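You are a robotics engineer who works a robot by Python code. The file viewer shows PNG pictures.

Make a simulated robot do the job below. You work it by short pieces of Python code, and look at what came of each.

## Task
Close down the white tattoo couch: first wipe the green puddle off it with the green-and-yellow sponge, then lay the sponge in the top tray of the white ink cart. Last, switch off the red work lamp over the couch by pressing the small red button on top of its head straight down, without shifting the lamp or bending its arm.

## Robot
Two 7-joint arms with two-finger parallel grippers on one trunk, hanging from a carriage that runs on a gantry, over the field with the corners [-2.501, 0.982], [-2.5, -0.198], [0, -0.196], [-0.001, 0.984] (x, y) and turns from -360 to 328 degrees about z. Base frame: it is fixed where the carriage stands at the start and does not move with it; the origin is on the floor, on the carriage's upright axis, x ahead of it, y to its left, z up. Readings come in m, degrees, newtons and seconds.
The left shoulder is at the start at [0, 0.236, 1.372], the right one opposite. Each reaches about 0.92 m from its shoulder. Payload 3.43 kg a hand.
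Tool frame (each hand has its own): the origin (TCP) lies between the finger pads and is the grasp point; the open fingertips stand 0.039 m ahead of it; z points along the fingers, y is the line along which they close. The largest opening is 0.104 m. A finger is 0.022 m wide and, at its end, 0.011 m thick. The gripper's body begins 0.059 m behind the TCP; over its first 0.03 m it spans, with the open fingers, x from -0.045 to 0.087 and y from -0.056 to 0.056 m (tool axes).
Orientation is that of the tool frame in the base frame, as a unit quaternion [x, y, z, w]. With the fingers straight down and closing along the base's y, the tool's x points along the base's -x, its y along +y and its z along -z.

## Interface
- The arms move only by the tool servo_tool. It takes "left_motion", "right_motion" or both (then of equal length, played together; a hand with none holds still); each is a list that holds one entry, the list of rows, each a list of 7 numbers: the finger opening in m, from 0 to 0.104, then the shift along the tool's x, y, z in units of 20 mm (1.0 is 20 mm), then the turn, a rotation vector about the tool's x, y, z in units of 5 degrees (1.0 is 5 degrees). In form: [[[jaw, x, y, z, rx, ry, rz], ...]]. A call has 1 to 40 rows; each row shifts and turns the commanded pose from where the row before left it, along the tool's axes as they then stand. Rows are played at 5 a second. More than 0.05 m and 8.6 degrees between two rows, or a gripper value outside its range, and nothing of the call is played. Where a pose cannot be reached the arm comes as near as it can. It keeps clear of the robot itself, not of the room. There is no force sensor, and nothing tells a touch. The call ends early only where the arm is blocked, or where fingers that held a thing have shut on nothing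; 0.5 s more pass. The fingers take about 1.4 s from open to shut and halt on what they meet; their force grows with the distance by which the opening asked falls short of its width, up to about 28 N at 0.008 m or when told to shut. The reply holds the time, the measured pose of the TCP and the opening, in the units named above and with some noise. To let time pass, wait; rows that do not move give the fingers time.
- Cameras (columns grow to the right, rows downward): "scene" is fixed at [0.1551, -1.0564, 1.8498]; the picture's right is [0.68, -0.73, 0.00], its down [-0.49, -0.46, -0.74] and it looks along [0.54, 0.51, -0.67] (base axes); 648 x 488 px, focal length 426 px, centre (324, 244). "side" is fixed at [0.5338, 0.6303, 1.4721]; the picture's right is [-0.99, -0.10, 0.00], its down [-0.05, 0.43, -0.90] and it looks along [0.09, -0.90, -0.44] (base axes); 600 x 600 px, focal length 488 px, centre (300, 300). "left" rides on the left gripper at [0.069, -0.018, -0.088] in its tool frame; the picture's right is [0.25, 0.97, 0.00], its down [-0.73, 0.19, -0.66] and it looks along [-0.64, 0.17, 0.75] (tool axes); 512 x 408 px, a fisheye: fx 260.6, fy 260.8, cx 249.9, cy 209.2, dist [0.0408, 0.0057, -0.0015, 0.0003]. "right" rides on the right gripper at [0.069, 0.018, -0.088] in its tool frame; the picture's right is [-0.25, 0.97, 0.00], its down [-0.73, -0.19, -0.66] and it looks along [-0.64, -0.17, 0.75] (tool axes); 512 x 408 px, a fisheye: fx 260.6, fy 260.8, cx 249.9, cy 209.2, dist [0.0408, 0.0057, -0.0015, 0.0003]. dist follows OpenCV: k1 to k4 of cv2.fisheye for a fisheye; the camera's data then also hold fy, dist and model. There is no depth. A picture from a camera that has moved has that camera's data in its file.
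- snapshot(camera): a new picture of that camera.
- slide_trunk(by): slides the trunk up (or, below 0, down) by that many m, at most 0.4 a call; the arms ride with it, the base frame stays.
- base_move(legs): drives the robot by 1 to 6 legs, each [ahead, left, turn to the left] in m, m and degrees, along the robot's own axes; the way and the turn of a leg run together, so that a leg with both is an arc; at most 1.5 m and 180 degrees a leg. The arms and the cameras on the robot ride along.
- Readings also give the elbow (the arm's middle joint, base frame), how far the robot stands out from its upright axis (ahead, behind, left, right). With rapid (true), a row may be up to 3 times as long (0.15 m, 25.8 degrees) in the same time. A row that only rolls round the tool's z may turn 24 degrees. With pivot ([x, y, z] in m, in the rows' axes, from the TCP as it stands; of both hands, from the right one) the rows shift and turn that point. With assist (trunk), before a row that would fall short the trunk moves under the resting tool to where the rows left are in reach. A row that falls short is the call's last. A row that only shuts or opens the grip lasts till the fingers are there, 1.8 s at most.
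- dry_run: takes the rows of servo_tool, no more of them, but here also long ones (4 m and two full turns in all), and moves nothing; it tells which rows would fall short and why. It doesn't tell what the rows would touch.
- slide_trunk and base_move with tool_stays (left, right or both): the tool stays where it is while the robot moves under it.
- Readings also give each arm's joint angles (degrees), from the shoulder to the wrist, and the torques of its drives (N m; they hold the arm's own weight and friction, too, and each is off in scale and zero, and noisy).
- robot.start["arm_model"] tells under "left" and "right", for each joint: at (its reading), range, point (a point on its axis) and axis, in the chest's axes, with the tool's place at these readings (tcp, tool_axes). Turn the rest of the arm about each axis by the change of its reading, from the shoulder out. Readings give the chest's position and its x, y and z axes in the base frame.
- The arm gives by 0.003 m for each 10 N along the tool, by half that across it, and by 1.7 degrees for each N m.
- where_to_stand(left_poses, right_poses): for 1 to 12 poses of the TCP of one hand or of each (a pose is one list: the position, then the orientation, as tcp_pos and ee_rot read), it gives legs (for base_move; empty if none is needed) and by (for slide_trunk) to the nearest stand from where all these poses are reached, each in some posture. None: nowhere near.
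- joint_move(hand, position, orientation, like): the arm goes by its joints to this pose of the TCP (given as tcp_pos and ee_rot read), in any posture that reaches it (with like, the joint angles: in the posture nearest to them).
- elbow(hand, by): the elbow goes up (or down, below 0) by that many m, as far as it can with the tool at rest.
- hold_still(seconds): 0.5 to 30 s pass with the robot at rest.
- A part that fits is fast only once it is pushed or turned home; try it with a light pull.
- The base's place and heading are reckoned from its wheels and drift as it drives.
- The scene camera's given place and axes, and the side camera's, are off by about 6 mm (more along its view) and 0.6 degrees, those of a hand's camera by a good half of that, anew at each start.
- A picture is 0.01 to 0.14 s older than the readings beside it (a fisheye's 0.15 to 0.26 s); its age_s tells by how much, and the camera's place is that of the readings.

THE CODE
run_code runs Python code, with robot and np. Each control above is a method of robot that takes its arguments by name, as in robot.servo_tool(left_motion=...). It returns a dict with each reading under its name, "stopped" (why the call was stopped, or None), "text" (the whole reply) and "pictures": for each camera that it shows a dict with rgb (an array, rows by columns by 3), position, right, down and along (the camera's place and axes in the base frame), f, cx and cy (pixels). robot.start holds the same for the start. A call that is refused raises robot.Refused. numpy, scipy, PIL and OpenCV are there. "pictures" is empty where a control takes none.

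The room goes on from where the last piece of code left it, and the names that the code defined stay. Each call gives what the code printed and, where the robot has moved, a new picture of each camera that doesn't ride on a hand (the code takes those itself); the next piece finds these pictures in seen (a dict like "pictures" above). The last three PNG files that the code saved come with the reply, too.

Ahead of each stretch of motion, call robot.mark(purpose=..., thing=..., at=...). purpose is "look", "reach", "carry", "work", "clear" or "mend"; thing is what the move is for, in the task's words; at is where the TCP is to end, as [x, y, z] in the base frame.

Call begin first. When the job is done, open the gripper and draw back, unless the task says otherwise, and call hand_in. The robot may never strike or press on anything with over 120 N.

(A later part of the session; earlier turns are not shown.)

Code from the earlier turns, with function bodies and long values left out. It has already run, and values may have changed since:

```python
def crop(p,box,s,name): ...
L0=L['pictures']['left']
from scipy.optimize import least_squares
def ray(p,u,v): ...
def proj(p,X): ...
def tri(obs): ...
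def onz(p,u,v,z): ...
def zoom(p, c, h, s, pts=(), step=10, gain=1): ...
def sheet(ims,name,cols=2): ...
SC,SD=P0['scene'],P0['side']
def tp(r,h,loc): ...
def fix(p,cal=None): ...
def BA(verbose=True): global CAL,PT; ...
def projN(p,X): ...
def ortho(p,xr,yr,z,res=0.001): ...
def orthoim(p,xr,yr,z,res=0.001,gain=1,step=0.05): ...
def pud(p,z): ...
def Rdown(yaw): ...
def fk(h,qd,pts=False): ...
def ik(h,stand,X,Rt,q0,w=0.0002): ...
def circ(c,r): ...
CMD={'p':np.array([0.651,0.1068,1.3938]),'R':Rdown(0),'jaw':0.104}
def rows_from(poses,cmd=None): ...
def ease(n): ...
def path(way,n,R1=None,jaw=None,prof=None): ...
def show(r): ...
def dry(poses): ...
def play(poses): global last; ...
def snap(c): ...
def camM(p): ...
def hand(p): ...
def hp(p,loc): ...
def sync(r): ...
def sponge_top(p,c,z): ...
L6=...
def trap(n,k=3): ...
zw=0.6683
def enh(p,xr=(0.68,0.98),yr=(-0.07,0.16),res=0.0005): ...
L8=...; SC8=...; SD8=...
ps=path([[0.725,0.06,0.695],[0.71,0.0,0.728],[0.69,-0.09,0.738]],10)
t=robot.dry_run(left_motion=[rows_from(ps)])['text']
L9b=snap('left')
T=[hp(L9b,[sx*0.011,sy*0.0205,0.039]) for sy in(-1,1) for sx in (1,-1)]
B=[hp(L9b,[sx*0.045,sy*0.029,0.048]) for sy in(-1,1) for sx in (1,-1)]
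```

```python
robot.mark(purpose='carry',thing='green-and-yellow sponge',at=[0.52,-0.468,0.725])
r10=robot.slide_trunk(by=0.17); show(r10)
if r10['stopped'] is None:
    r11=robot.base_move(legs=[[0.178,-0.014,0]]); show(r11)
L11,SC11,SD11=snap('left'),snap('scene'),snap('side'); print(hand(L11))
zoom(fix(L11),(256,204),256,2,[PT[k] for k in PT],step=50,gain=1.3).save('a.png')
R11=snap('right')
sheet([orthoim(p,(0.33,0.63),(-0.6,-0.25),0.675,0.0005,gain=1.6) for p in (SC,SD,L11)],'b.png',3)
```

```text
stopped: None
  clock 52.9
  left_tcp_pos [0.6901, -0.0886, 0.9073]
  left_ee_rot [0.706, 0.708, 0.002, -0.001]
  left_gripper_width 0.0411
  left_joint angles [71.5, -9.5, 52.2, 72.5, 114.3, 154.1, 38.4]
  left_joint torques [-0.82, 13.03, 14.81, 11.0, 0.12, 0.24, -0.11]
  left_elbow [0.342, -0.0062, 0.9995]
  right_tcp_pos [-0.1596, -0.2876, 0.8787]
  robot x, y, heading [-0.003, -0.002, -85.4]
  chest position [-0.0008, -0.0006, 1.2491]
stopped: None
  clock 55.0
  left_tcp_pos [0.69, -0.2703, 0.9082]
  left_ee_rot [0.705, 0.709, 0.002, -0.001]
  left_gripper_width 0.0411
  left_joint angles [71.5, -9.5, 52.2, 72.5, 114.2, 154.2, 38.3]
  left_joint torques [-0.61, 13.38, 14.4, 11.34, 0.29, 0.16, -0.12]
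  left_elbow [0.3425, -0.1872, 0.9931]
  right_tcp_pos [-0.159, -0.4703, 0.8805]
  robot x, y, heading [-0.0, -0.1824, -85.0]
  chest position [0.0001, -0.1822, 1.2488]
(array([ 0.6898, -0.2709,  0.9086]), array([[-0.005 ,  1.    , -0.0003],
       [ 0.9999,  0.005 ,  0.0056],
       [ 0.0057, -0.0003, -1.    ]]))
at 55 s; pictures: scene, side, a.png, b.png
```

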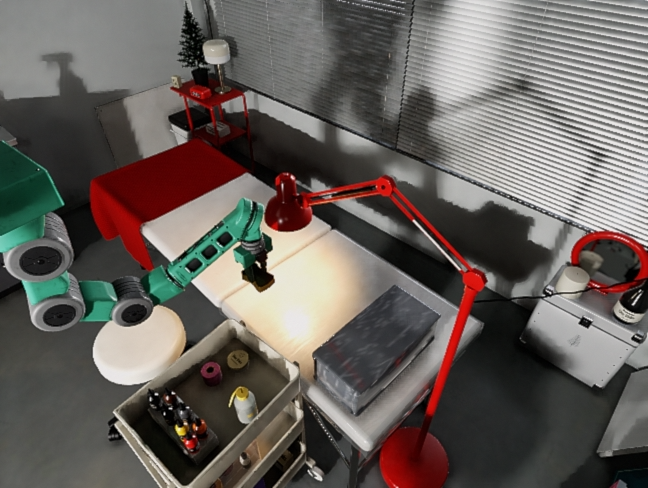

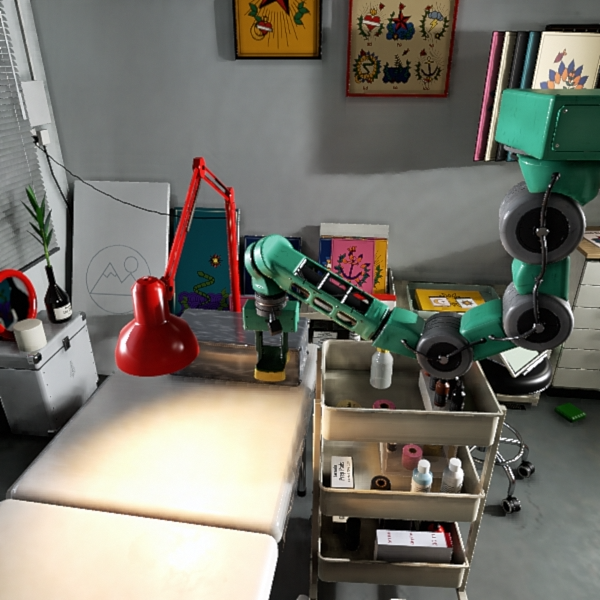

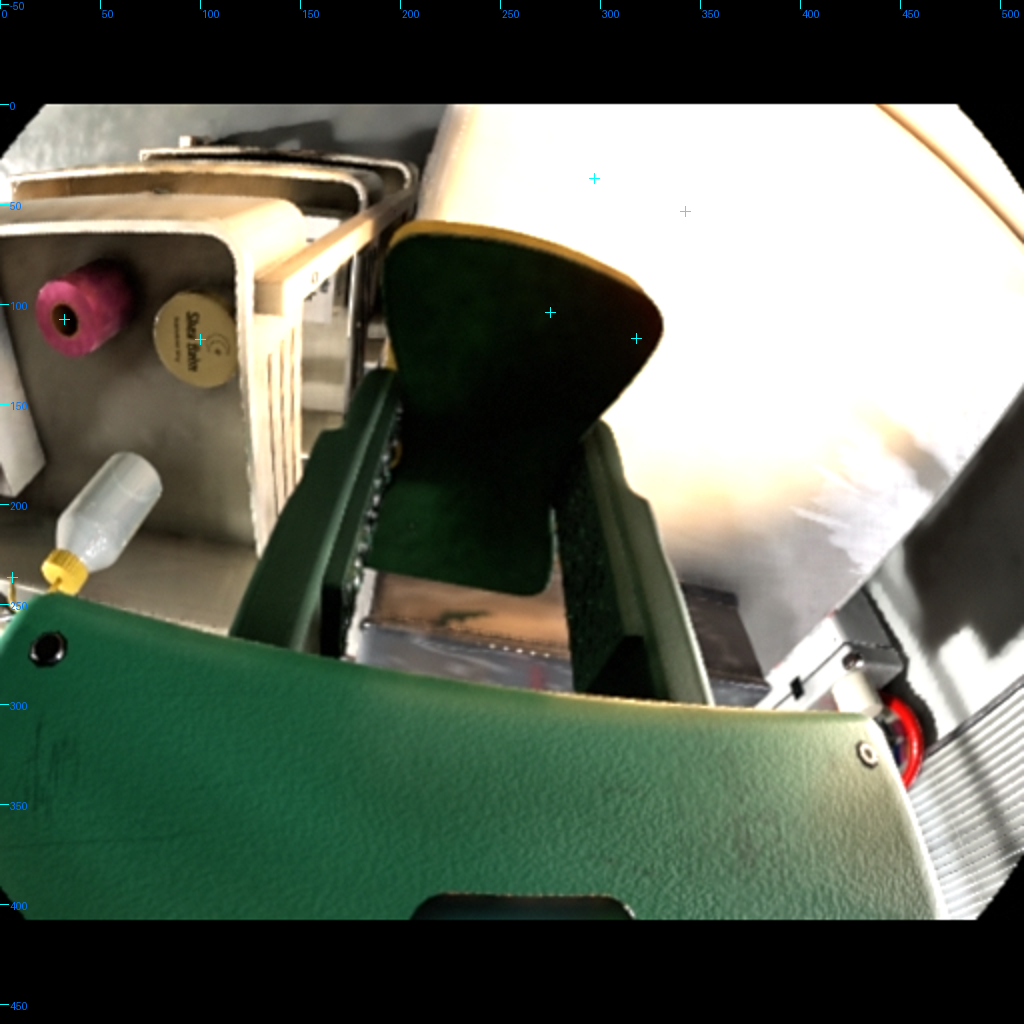

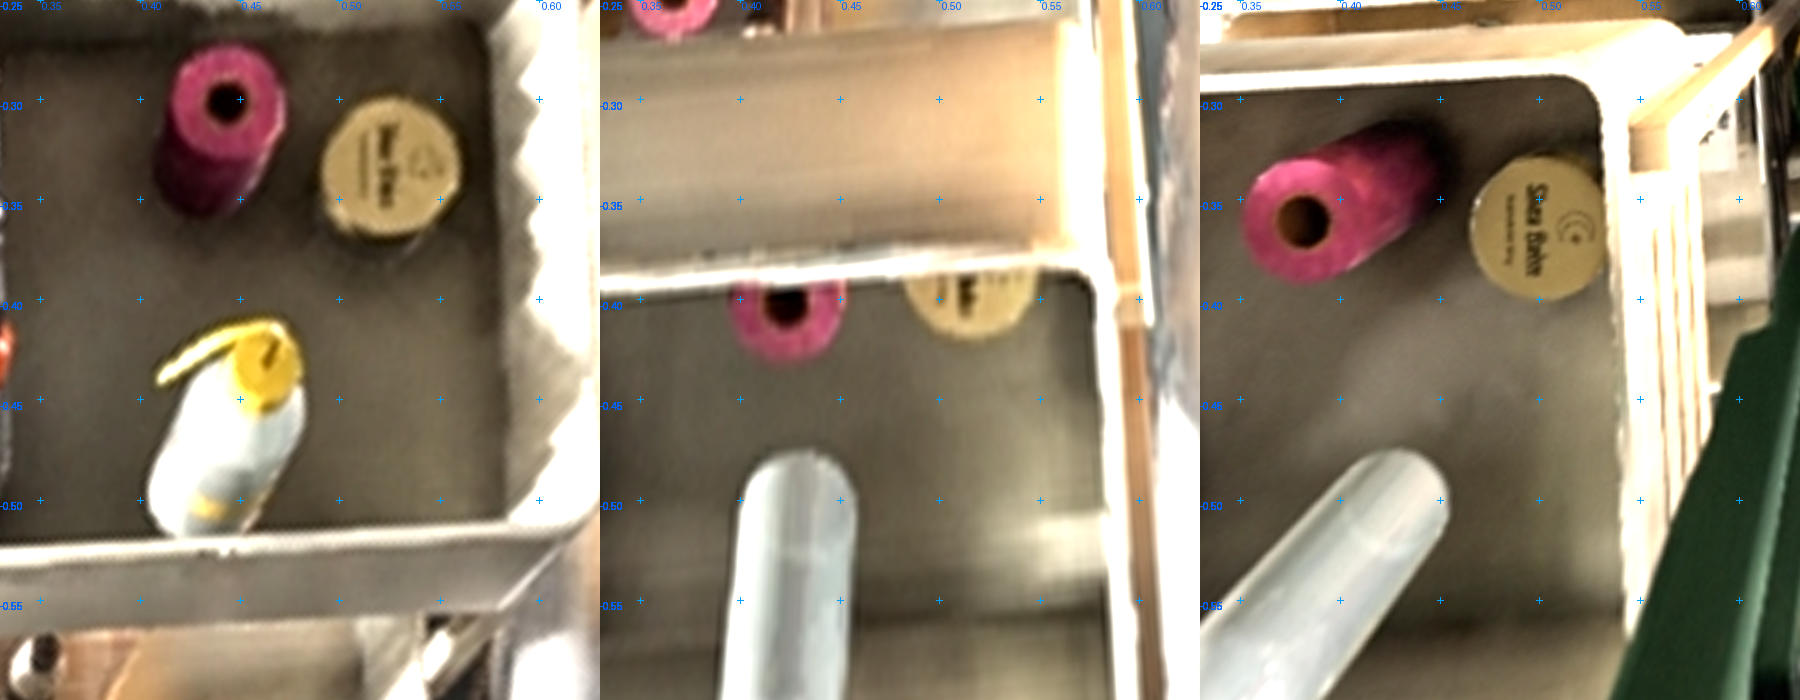

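```python
sync(r11)
RP=Rdown(-89.0)
ps=path([[0.585,-0.385,0.885],[0.527,-0.446,0.853],[0.517,-0.455,0.805],[0.517,-0.455,0.7245]],22,RP)
t=robot.dry_run(left_motion=[rows_from(ps)])['text']; print(t)
if t.startswith('every row'):
    robot.mark(purpose='carry',thing='green-and-yellow sponge',at=[0.517,-0.455,0.7245])
    r12=play(ps)
    L12,SC12,SD12=snap('left'),snap('scene'),snap('side'); print(hand(L12))
    zoom(fix(L12),(256,204),256,2,[PT[k] for k in PT],step=50,gain=1.2).save('a.png')
    sheet([zoom(fix(c),proj(fix(c),r12['left_tcp_pos']),h,s,gain=1.5) for c,h,s in((SC12,50,7),(SD12,50,7))],'b.png')
```

```text
every row is in reach
stopped: None
  clock 59.8
  left_tcp_pos [0.5173, -0.4556, 0.7249]
  left_ee_rot [0.703, 0.711, 0.0, -0.002]
  left_gripper_width 0.0411
  left_joint angles [39.0, -12.7, 22.5, 85.9, 140.2, 118.1, 97.1]
  left_joint torques [-0.93, 9.52, 10.97, 11.09, 0.25, 0.05, -0.04]
  left_elbow [0.2575, -0.1849, 0.9389]
  right_tcp_pos [-0.1588, -0.4706, 0.8806]
  robot x, y, heading [0.0001, -0.1825, -85.0]
  chest position [0.0013, -0.183, 1.2498]
  cmd [ 0.517  -0.455   0.7245] rot err [ 0.1607  0.1635 -0.3517]
(array([ 0.5192, -0.4553,  0.7247]), array([[-0.0151,  0.9999, -0.0028],
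       [ 0.9999,  0.015 ,  0.0026],
       [ 0.0027, -0.0027, -1.    ]]))
at 60 s; pictures: scene, side, a.png, b.png
```

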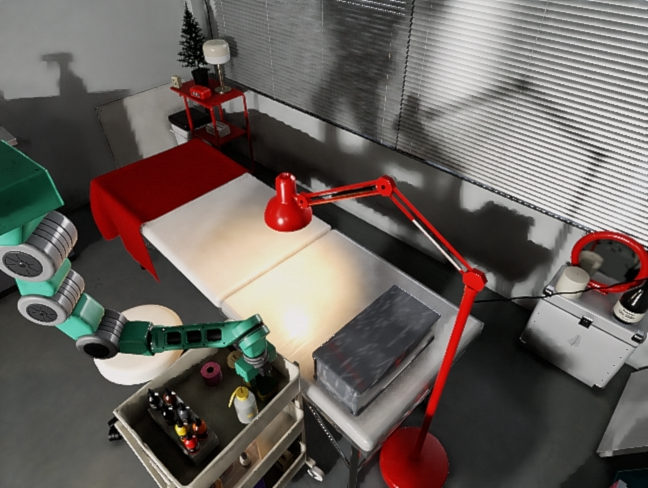

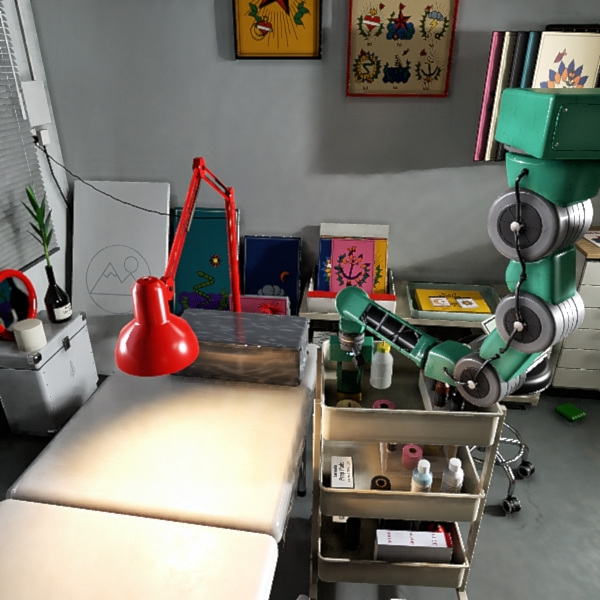

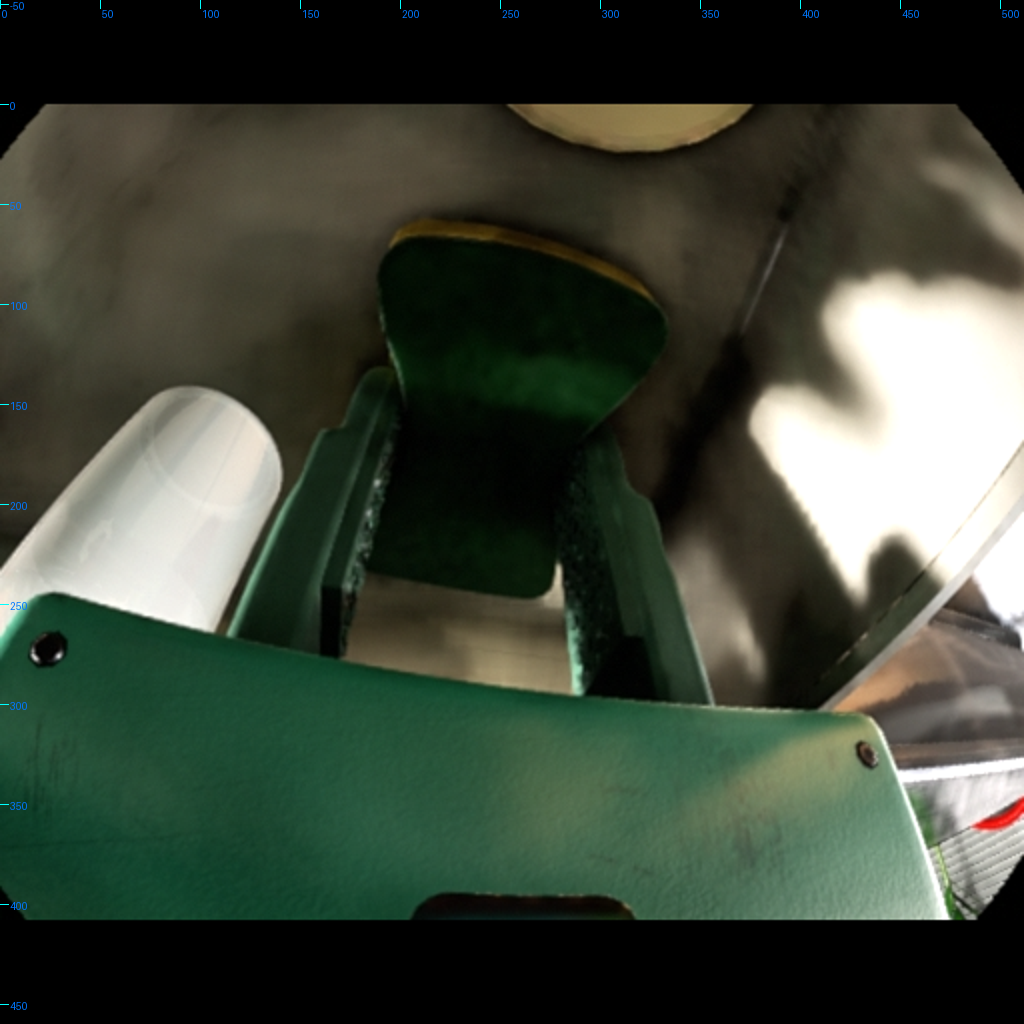

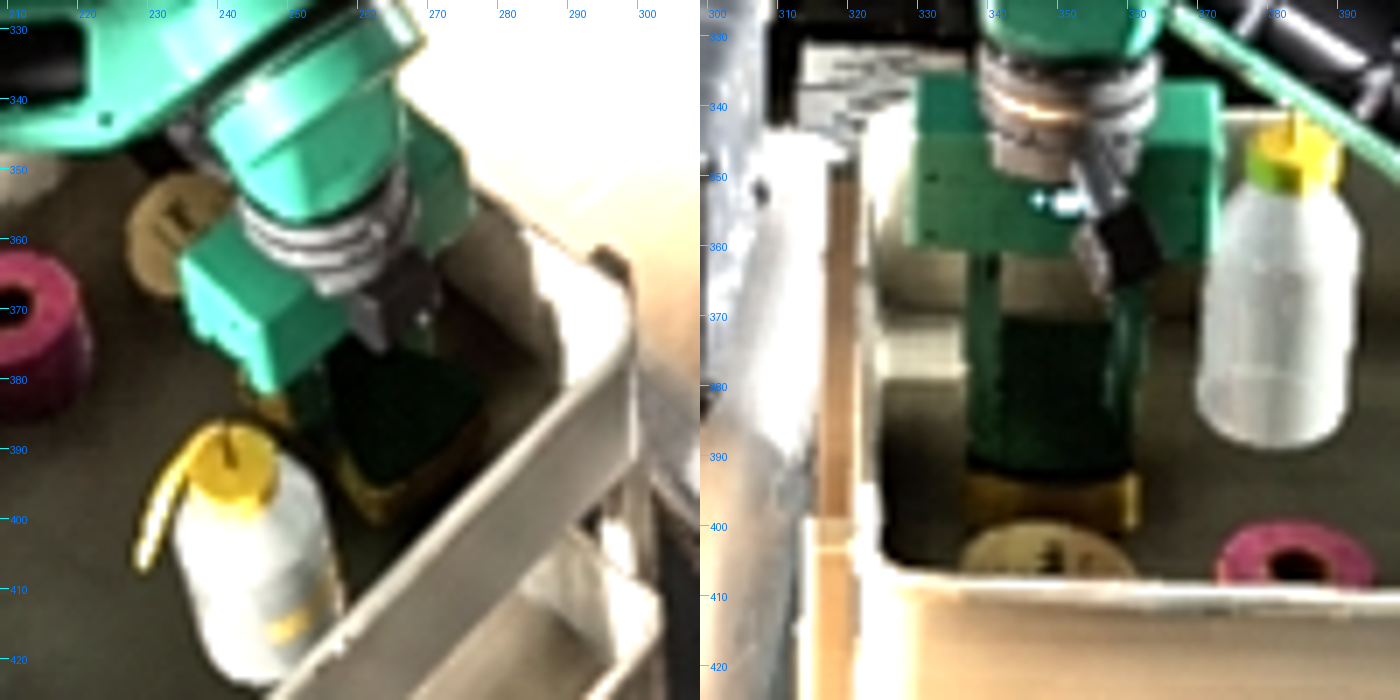

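```python
for z in (0.67,0.675,0.68):
    A=np.array([onz(fix(L12),u/2,v/2-52,z)[:2] for u,v in ((160,394),(190,386),(230,395),(265,425),(282,470))])
    Bq=np.array([onz(fix(L11),u/2,v/2-52,z)[:2] for u,v in ((112,456),(130,452),(150,462),(161,485))])
    C=np.array([onz(fix(SD),310+u/6,280+v/6,z)[:2] for u,v in ((361,620),(390,647),(425,654),(465,645),(488,622))])
    print(z,[least_squares(lambda c:np.linalg.norm(Q-c,axis=1)-0.027,[0.43,-0.503]).x for Q in (A,Bq,C)])
print('lamp elbow',tri([(fix(SC),(384,186)),(fix(SD),(199,165))]))
```

```text
0.67 [array([ 0.4309, -0.5027]), array([ 0.4235, -0.5048]), array([ 0.429, -0.51 ])]
0.675 [array([ 0.433 , -0.4998]), array([ 0.4272, -0.5006]), array([ 0.4297, -0.5031])]
0.68 [array([ 0.4351, -0.4968]), array([ 0.4308, -0.4965]), array([ 0.4303, -0.4962])]
lamp elbow (array([ 0.9072, -0.5567,  1.2428]), [array([ 0.7, -1.7]), array([1.2, 1.5])])
at 60 s; pictures: none, as the robot has not moved
```

```python
robot.mark(purpose='clear',thing='green-and-yellow sponge',at=[0.517,-0.455,0.885])
r13=play([(CMD['p'],CMD['R'],0.074)])
if r13['stopped'] is None and r13['left_gripper_width']>0.07:
    r14=robot.slide_trunk(by=0.16); show(r14)
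L14,SC14,SD14=snap('left'),snap('scene'),snap('side'); print(hand(L14))
zoom(fix(L14),(256,204),256,2,[PT[k] for k in PT],step=50,gain=1.2).save('a.png')
def avg(c,n=8):
    P=[snap(c) for _ in range(n)]; p=dict(P[0]); p['rgb']=np.mean([q['rgb'] for q in P],0).astype(np.uint8); return p
SCa,SDa=avg('scene'),avg('side')
sheet([zoom(fix(c),proj(fix(c),PT['button']),h,s,[PT['button']],step=5) for c,h,s in((SCa,14,24),(SDa,21,16))],'b.png')
```

```text
stopped: None
  clock 60.7
  left_tcp_pos [0.516, -0.4548, 0.7237]
  left_ee_rot [0.702, 0.712, 0.0, -0.002]
  left_gripper_width 0.0741
  left_joint angles [39.0, -12.9, 22.4, 86.0, 140.3, 117.9, 97.2]
  left_joint torques [-0.89, 10.51, 11.92, 12.11, 0.2, 0.17, -0.03]
  left_elbow [0.2559, -0.1817, 0.9371]
  right_tcp_pos [-0.159, -0.4705, 0.8806]
  robot x, y, heading [-0.0, -0.1825, -85.0]
  chest position [0.0011, -0.1829, 1.2497]
  cmd [ 0.517  -0.455   0.7245] rot err [ 0.1607  0.1635 -0.1896]
stopped: None
  clock 63.2
  left_tcp_pos [0.516, -0.4565, 0.8832]
  left_ee_rot [0.703, 0.711, 0.0, -0.002]
  left_gripper_width 0.0741
  left_joint angles [39.0, -13.0, 22.8, 85.8, 140.2, 118.0, 97.1]
  left_joint torques [-0.96, 9.79, 12.25, 12.09, 0.07, 0.25, -0.12]
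  left_elbow [0.2556, -0.1844, 1.0969]
  right_tcp_pos [-0.158, -0.472, 1.0384]
  robot x, y, heading [0.0001, -0.1825, -85.0]
  chest position [0.0019, -0.1823, 1.4091]
(array([ 0.5169, -0.4556,  0.8834]), array([[-0.0144,  0.9999, -0.0039],
       [ 0.9999,  0.0144,  0.0019],
       [ 0.0019, -0.0038, -1.    ]]))
at 63 s; pictures: scene, side, a.png, b.png
```

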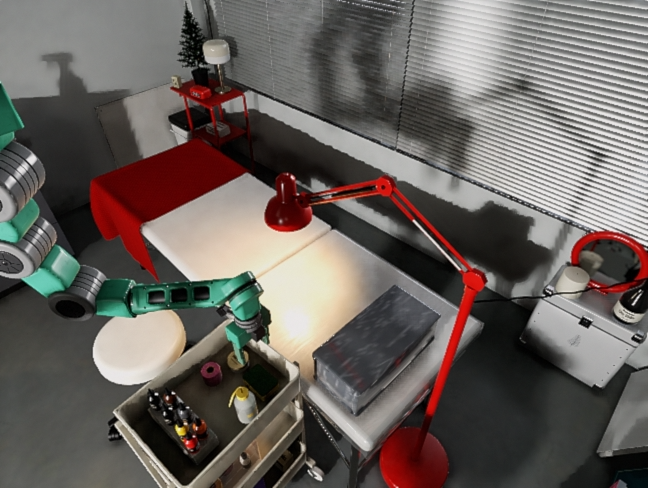

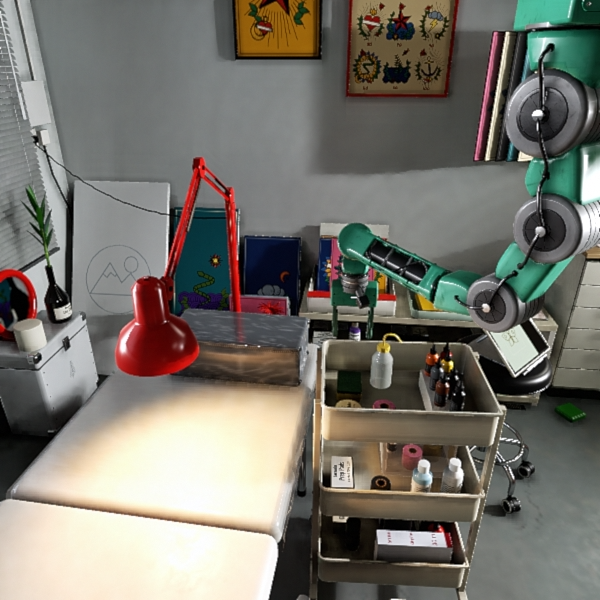

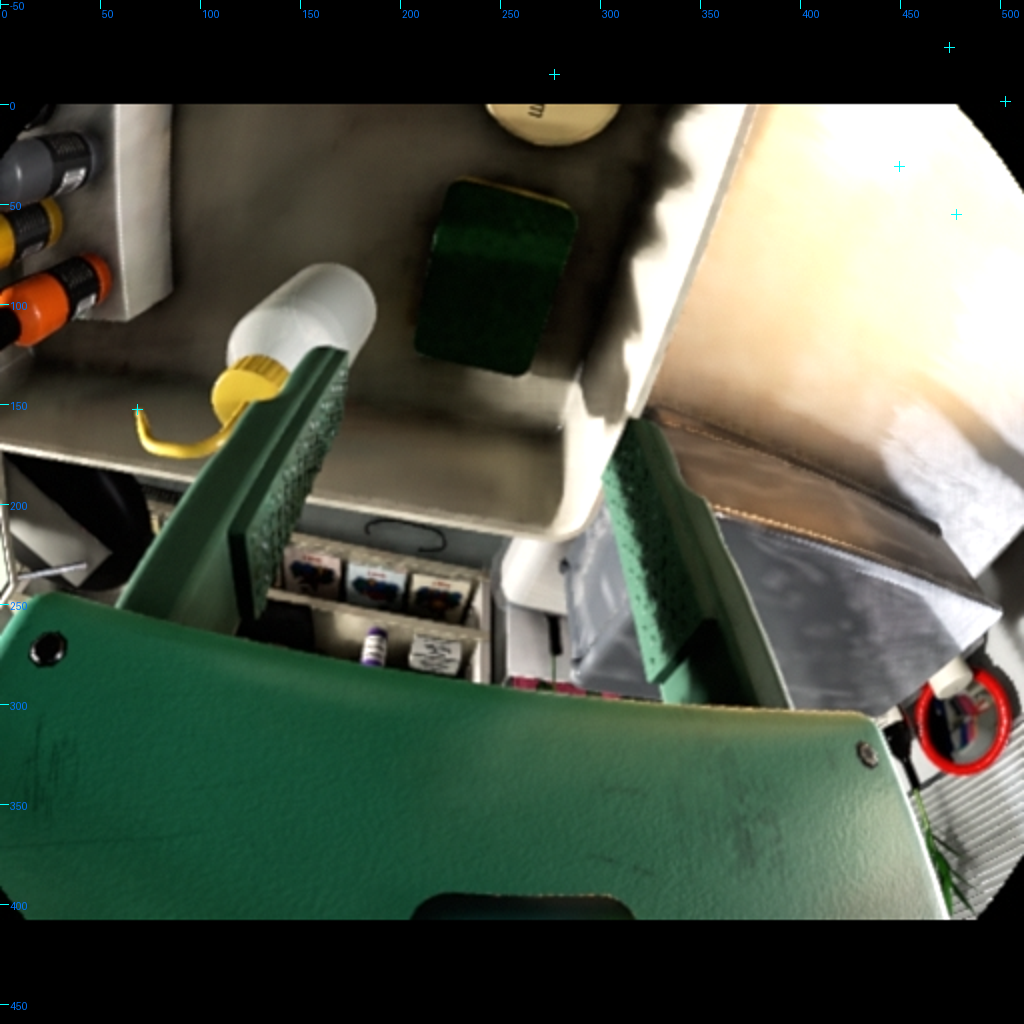

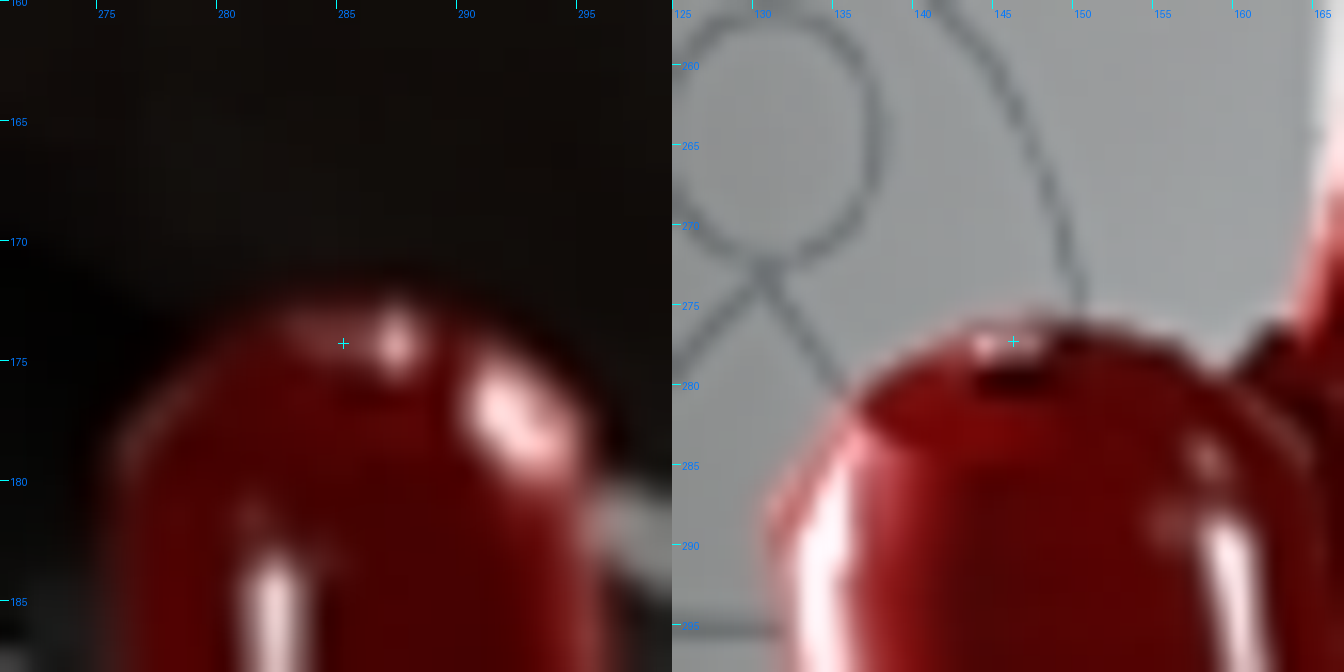

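```python
CMD['p']=CMD['p']+[0,0,0.159]
RB=Rdown(-90)
ps=path([[0.68,-0.34,1.02],[0.79,-0.24,1.15],[0.86,-0.195,1.186],[0.911,-0.182,1.176]],24,RB,0.0)
t=robot.dry_run(left_motion=[rows_from(ps)])['text']; print(t)
if t.startswith('every row'):
    robot.mark(purpose='reach',thing='small red button on the lamp head',at=[0.911,-0.182,1.176])
    r15=play(ps)
    L15,SC15,SD15=snap('left'),snap('scene'),snap('side'); print(hand(L15))
    zoom(fix(L15),(256,204),256,2,[PT[k] for k in ('button','pivot')],step=50,gain=1.2).save('a.png')
    T=[hp(L15,[sx*0.011,sy*0.01,0.039]) for sy in(-1,1) for sx in (1,-1)]
    sheet([zoom(fix(c),proj(fix(c),PT['button']+[0,0,0.015]),h,s,T+[PT['button']],step=5,gain=1.4) for c,h,s in((SC15,21,14),(SD15,30,10),(L15,50,6))],'b.png',3)
```

```text
every row is in reach
stopped: None
  clock 68.5
  left_tcp_pos [0.911, -0.1823, 1.1772]
  left_ee_rot [0.709, 0.705, 0.0, -0.001]
  left_gripper_width 0.0
  left_joint angles [83.3, 58.6, 16.6, 30.8, 129.6, 134.9, 41.3]
  left_joint torques [-1.35, 24.96, 15.7, 11.24, 0.29, 0.09, -0.13]
  left_elbow [0.541, -0.171, 1.3226]
  right_tcp_pos [-0.1581, -0.4719, 1.0387]
  robot x, y, heading [-0.0, -0.1825, -85.0]
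  chest position [0.0004, -0.1825, 1.4119]
  cmd [ 0.911 -0.182  1.176] rot err [ 0.081   0.081  -0.3242]
(array([ 0.9119, -0.1827,  1.1776]), array([[ 0.0027,  1.    , -0.0029],
       [ 0.9999, -0.0025,  0.0022],
       [ 0.0022, -0.0028, -1.    ]]))
at 68 s; pictures: scene, side, a.png, b.png
```

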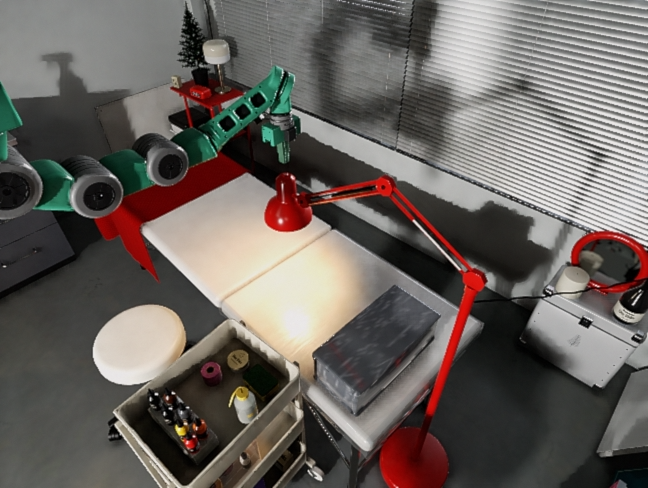

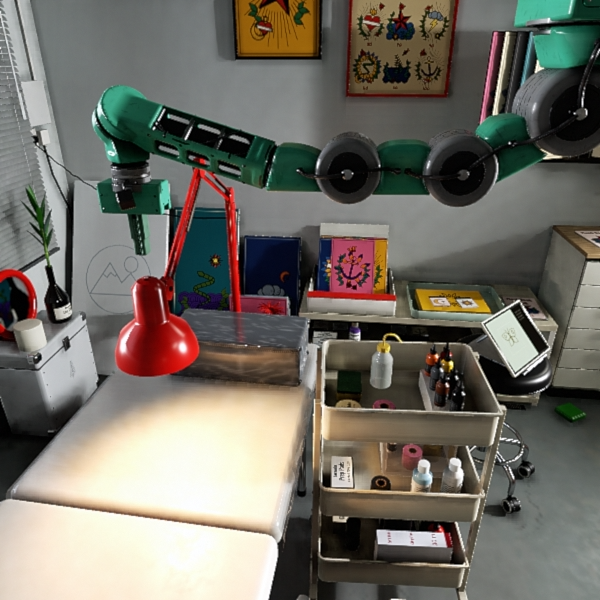

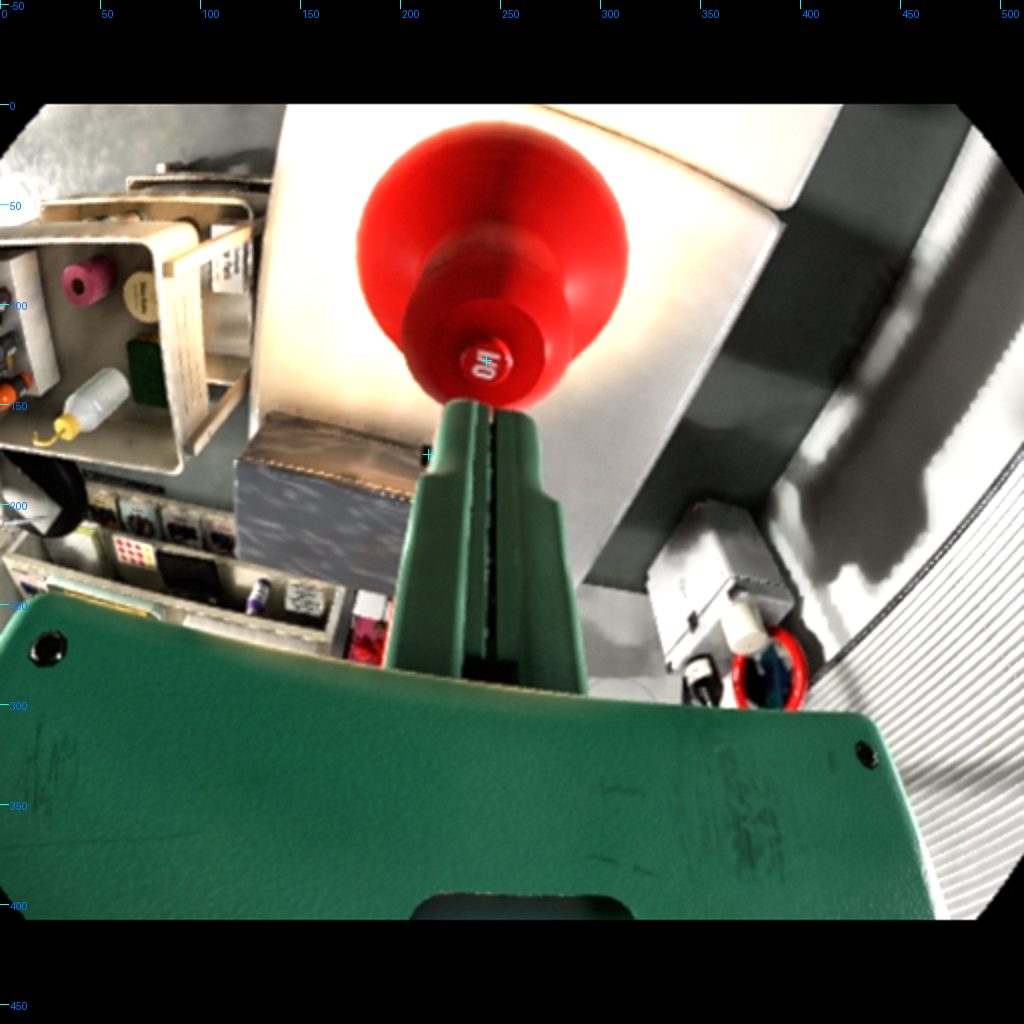

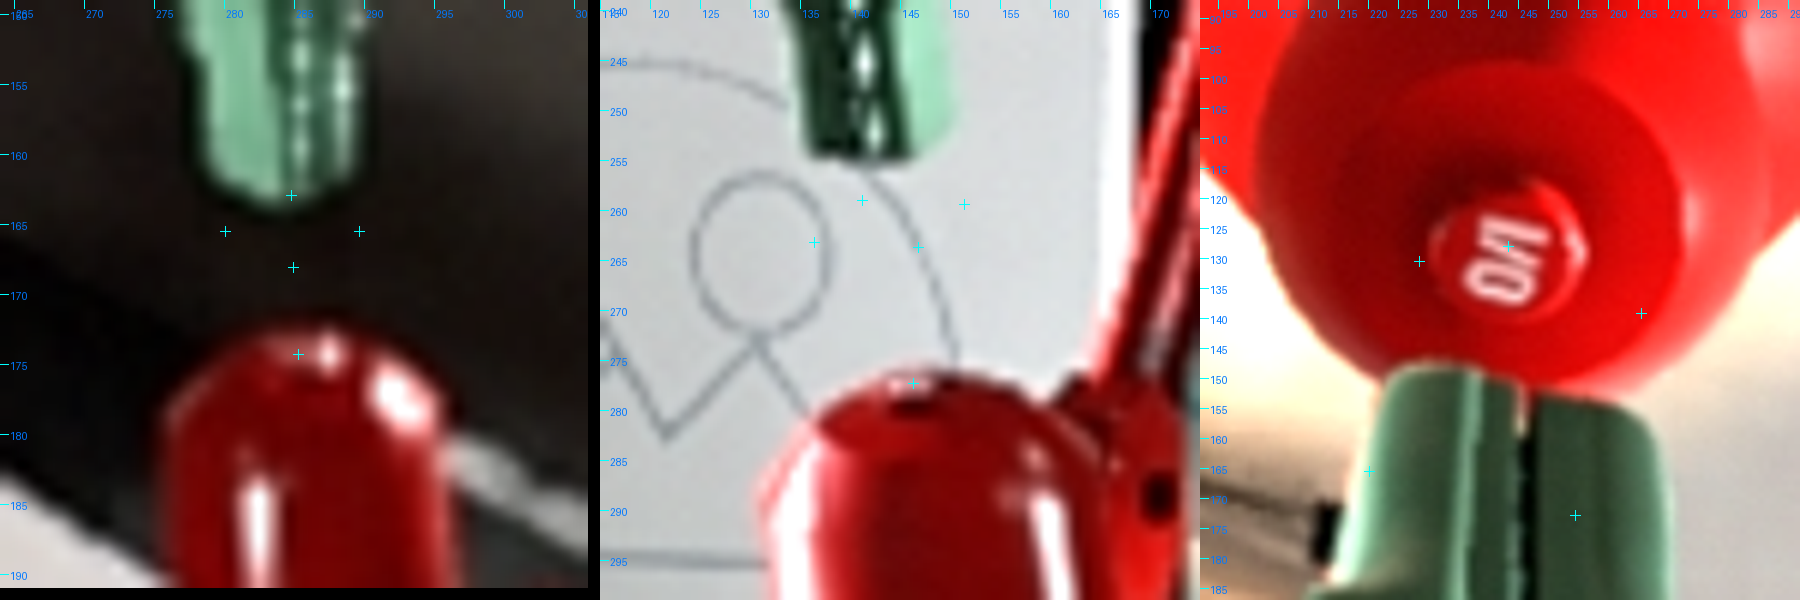

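```python
def solvez(p,uv,xy,Lh):
    s=least_squares(lambda z:proj(fix(p),hp(Lh,[xy[0],xy[1],z[0]]))-uv,[0.03]); return s.x,s.fun
print('hand',solvez(L15,(245.8,151.0),(0.011,0),L15))
print('side',solvez(SD15,(141.0,255.5),(0.011,0),L15))
print('scene',solvez(SC15,(283.8,164),(-0.011,-0.009),L15))
print('open ref',solvez(L0,(149.8,115),(0.011,-.052),L0),solvez(L0,(335.6,158),(0.011,.052),L0))
bt=tri([(fix(SC15),(285.5,174)),(fix(SD15),(146.3,277.5)),(fix(L15),(243,130))]); print(bt)
for z in (1.104,1.107,1.11): print(z,onz(fix(L15),243,130,z),np.linalg.norm(onz(fix(L15),230,130,z)-onz(fix(L15),256.5,130,z)))
print('cap',tri([(fix(SC),(285.5,175.8)),(fix(SD),(147.3,280.6)),(fix(L15),(244.3,125))]))
print('tip',hp(L15,[0,0,0.024]))
```

```text
hand (array([0.0211]), array([1.1671, 0.0197]))
side (array([0.0235]), array([-0.5234,  0.079 ]))
scene (array([0.0247]), array([ 1.0972, -0.0802]))
open ref (array([0.0391]), array([0.2026, 0.1782])) (array([0.0397]), array([ 0.3544, -0.1873]))
(array([ 0.9117, -0.1823,  1.107 ]), [array([-0. ,  0.2]), array([-0. , -0.5]), array([ 0.6, -0.9])])
1.104 [ 0.9118 -0.1843  1.104 ] 0.01744194691394864
1.107 [ 0.9115 -0.183   1.107 ] 0.017115174863905177
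1.11 [ 0.9113 -0.1817  1.11  ] 0.01678840281386181
cap (array([ 0.9115, -0.1819,  1.1004]), [array([-0. ,  0.2]), array([-0.5, -0.3]), array([-0.8, -0.4])])
tip [ 0.9118 -0.1827  1.1536]
at 68 s; pictures: none, as the robot has not moved
```

```python
def light(p):
    a=p['rgb'].astype(float); return a[290:310,300:325].mean((0,1)).round(0), a[195:215,215:245].mean((0,1)).round(0)
def hoodpos(p):
    a=p['rgb'].astype(float)[335:385,105:210]; m=np.clip((a[...,0]/(a[...,1]+a[...,2]+10)-0.8)/0.4,0,1)
    return (m[:,25:65].sum(0).mean()).round(2), ((m*np.arange(m.shape[1])).sum()/m.sum()).round(2)
print(light(SC15),hoodpos(SD15),hoodpos(SD))
p0=CMD['p'].copy()
dz=[0.004,0.012,0.022,0.031,0.038,0.043,0.046,0.048,0.0495,0.0505]
ps=[(p0+[0,0.0005,-d],RB,0.0) for d in dz]
t=robot.dry_run(left_motion=[rows_from(ps)])['text']; print(t)
def look():
    global Lx,SCx,SDx
    Lx,SCx,SDx=snap('left'),snap('scene'),snap('side'); print(hand(Lx)[0],light(SCx),hoodpos(SDx))
    sheet([zoom(fix(c),proj(fix(c),PT['button']+[0,0,0.005]),h,s,[PT['button']],step=st,gain=1.4) for c,h,s,st in((SCx,21,14,5),(SDx,30,10,5),(Lx,75,4,20))],'b.png',3)
if t.startswith('every row'):
    robot.mark(purpose='work',thing='small red button on the lamp head',at=list(map(float,ps[-1][0])))
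    r16=play(ps); look()
```

```text
(array([234., 230., 203.]), array([177., 167., 160.])) (np.float64(40.48), np.float64(52.27)) (np.float64(40.36), np.float64(52.25))
every row is in reach
stopped: None
  clock 70.6
  left_tcp_pos [0.9116, -0.1827, 1.1285]
  left_ee_rot [0.709, 0.705, 0.0, -0.001]
  left_gripper_width 0.0
  left_joint angles [83.4, 56.9, 12.2, 32.7, 134.5, 127.6, 46.1]
  left_joint torques [-0.93, 23.73, 14.88, 10.48, 0.25, 0.06, -0.07]
  left_elbow [0.5332, -0.1732, 1.3005]
  right_tcp_pos [-0.1578, -0.472, 1.0386]
  robot x, y, heading [-0.0, -0.1825, -85.0]
  chest position [0.0006, -0.1825, 1.412]
  cmd [ 0.911  -0.1815  1.1255] rot err [ 0.081   0.081  -0.3242]
[ 0.9119 -0.1829  1.1284] (array([113., 109., 105.]), array([164., 160., 157.])) (np.float64(40.41), np.float64(51.99))
at 71 s; pictures: scene, side, b.png
```

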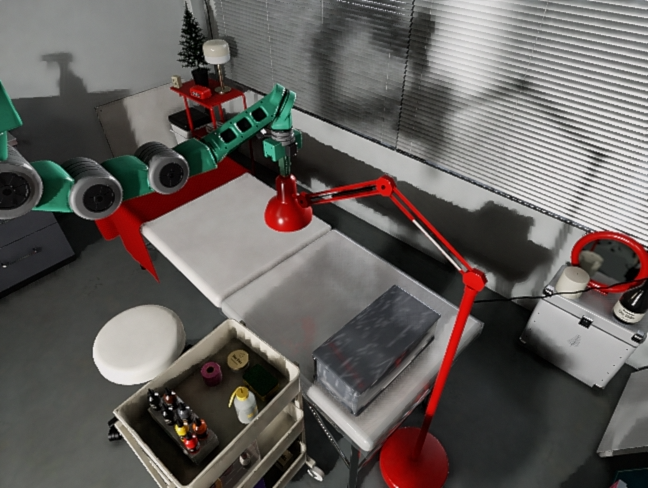

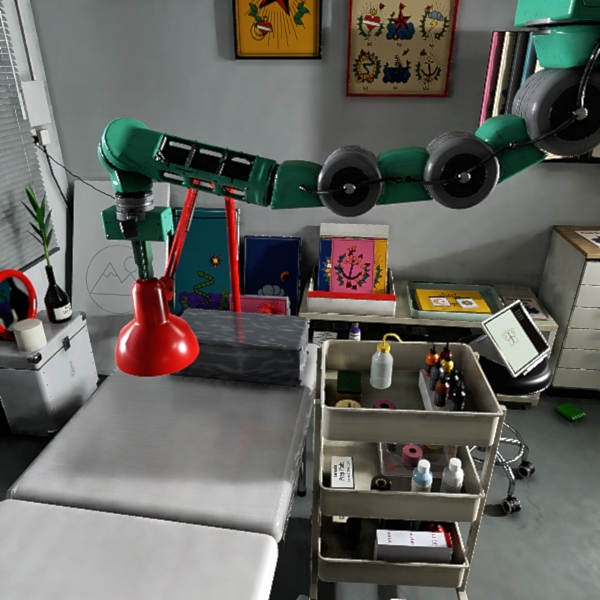

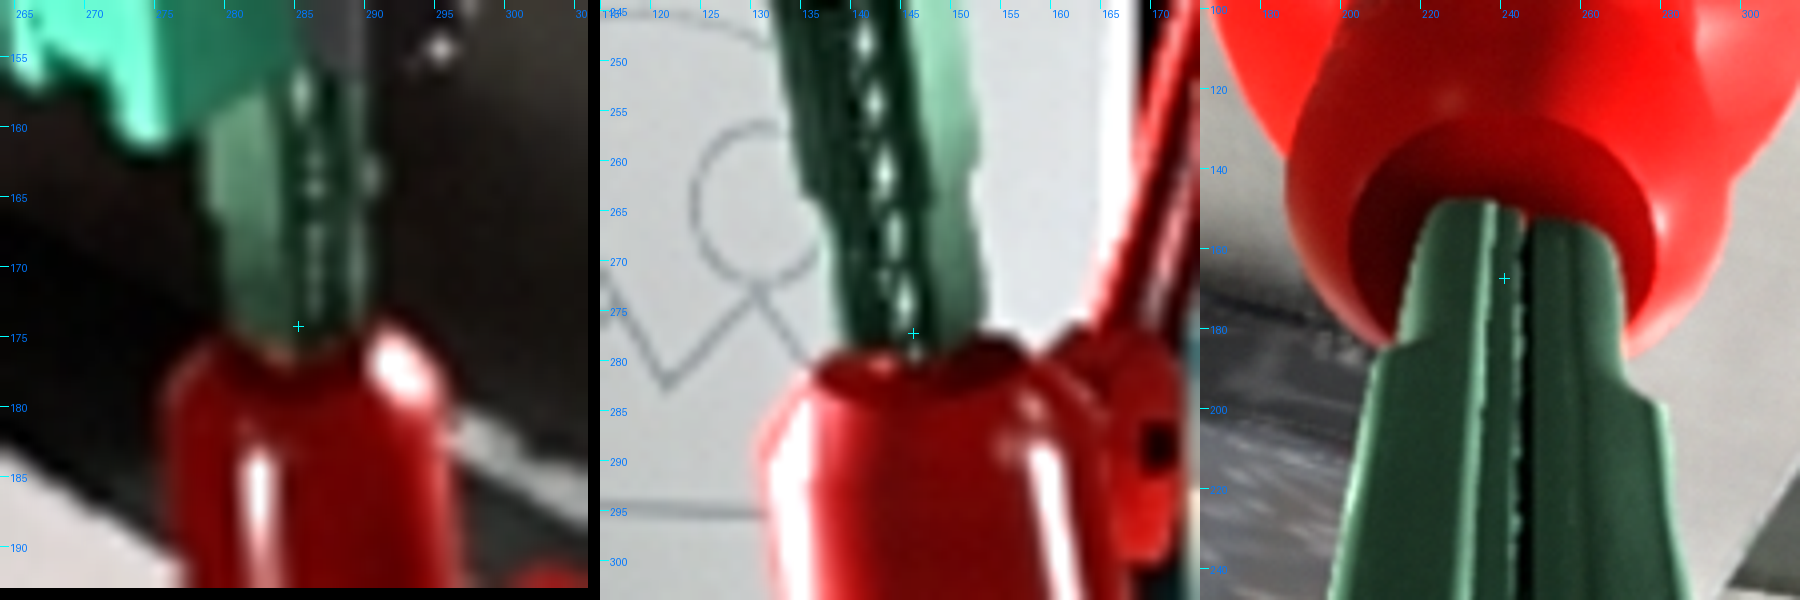

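```python
p0=CMD['p'].copy()
ps=path([p0+[0,0,0.03],p0+[-0.02,0.003,0.065],[0.82,-0.16,1.2],[0.755,-0.13,1.19]],16)
ps=[(p,R_,0.0 if i<5 else 0.104) for i,(p,R_,j) in enumerate(ps)]
print([np.round(p[0]-p0,3).tolist() for p in ps[:7]])
t=robot.dry_run(left_motion=[rows_from(ps)])['text']; print(t)
if t.startswith('every row'):
    robot.mark(purpose='clear',thing='red work lamp',at=[0.755,-0.13,1.19])
    r17=play(ps)
    SCe,SDe=snap('scene'),snap('side'); print(light(SCe),hoodpos(SDe))
    sheet([zoom(c,ce,h,s,step=50,gain=g) for c,ce,h,s,g in((SC,(300,310),200,2,1),(SCe,(300,310),200,2,1.2),(SD,(310,400),200,2,1),(SDe,(310,400),200,2,1.1))],'a.png')
    sheet([orthoim(p,(0.62,0.98),(-0.1,0.2),0.624,0.0005) for p in (SCe,SDe)],'b.png',2)
```

```text
[[0.0, 0.0, 0.003], [0.0, 0.0, 0.01], [0.0, 0.0, 0.02], [-0.0, 0.0, 0.034], [-0.007, 0.001, 0.051], [-0.019, 0.003, 0.064], [-0.034, 0.006, 0.069]]
every row is in reach
stopped: None
  clock 74.1
  left_tcp_pos [0.755, -0.1315, 1.1909]
  left_ee_rot [0.708, 0.706, 0.001, 0.001]
  left_gripper_width 0.104
  left_joint angles [88.5, -0.3, 86.2, 29.0, 115.3, 153.4, 21.7]
  left_joint torques [-0.55, 16.72, 15.92, 11.21, 0.1, 0.24, -0.12]
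  left_elbow [0.4012, -0.1517, 1.2782]
  right_tcp_pos [-0.1582, -0.4719, 1.0386]
  robot x, y, heading [0.0001, -0.1825, -85.0]
  chest position [0.0001, -0.1814, 1.4161]
  cmd [ 0.755 -0.13   1.19 ] rot err [ 0.     -0.1621 -0.1621]
(array([113., 109., 106.]), array([164., 160., 157.])) (np.float64(40.5), np.float64(52.01))
at 74 s; pictures: scene, side, a.png, b.png
```

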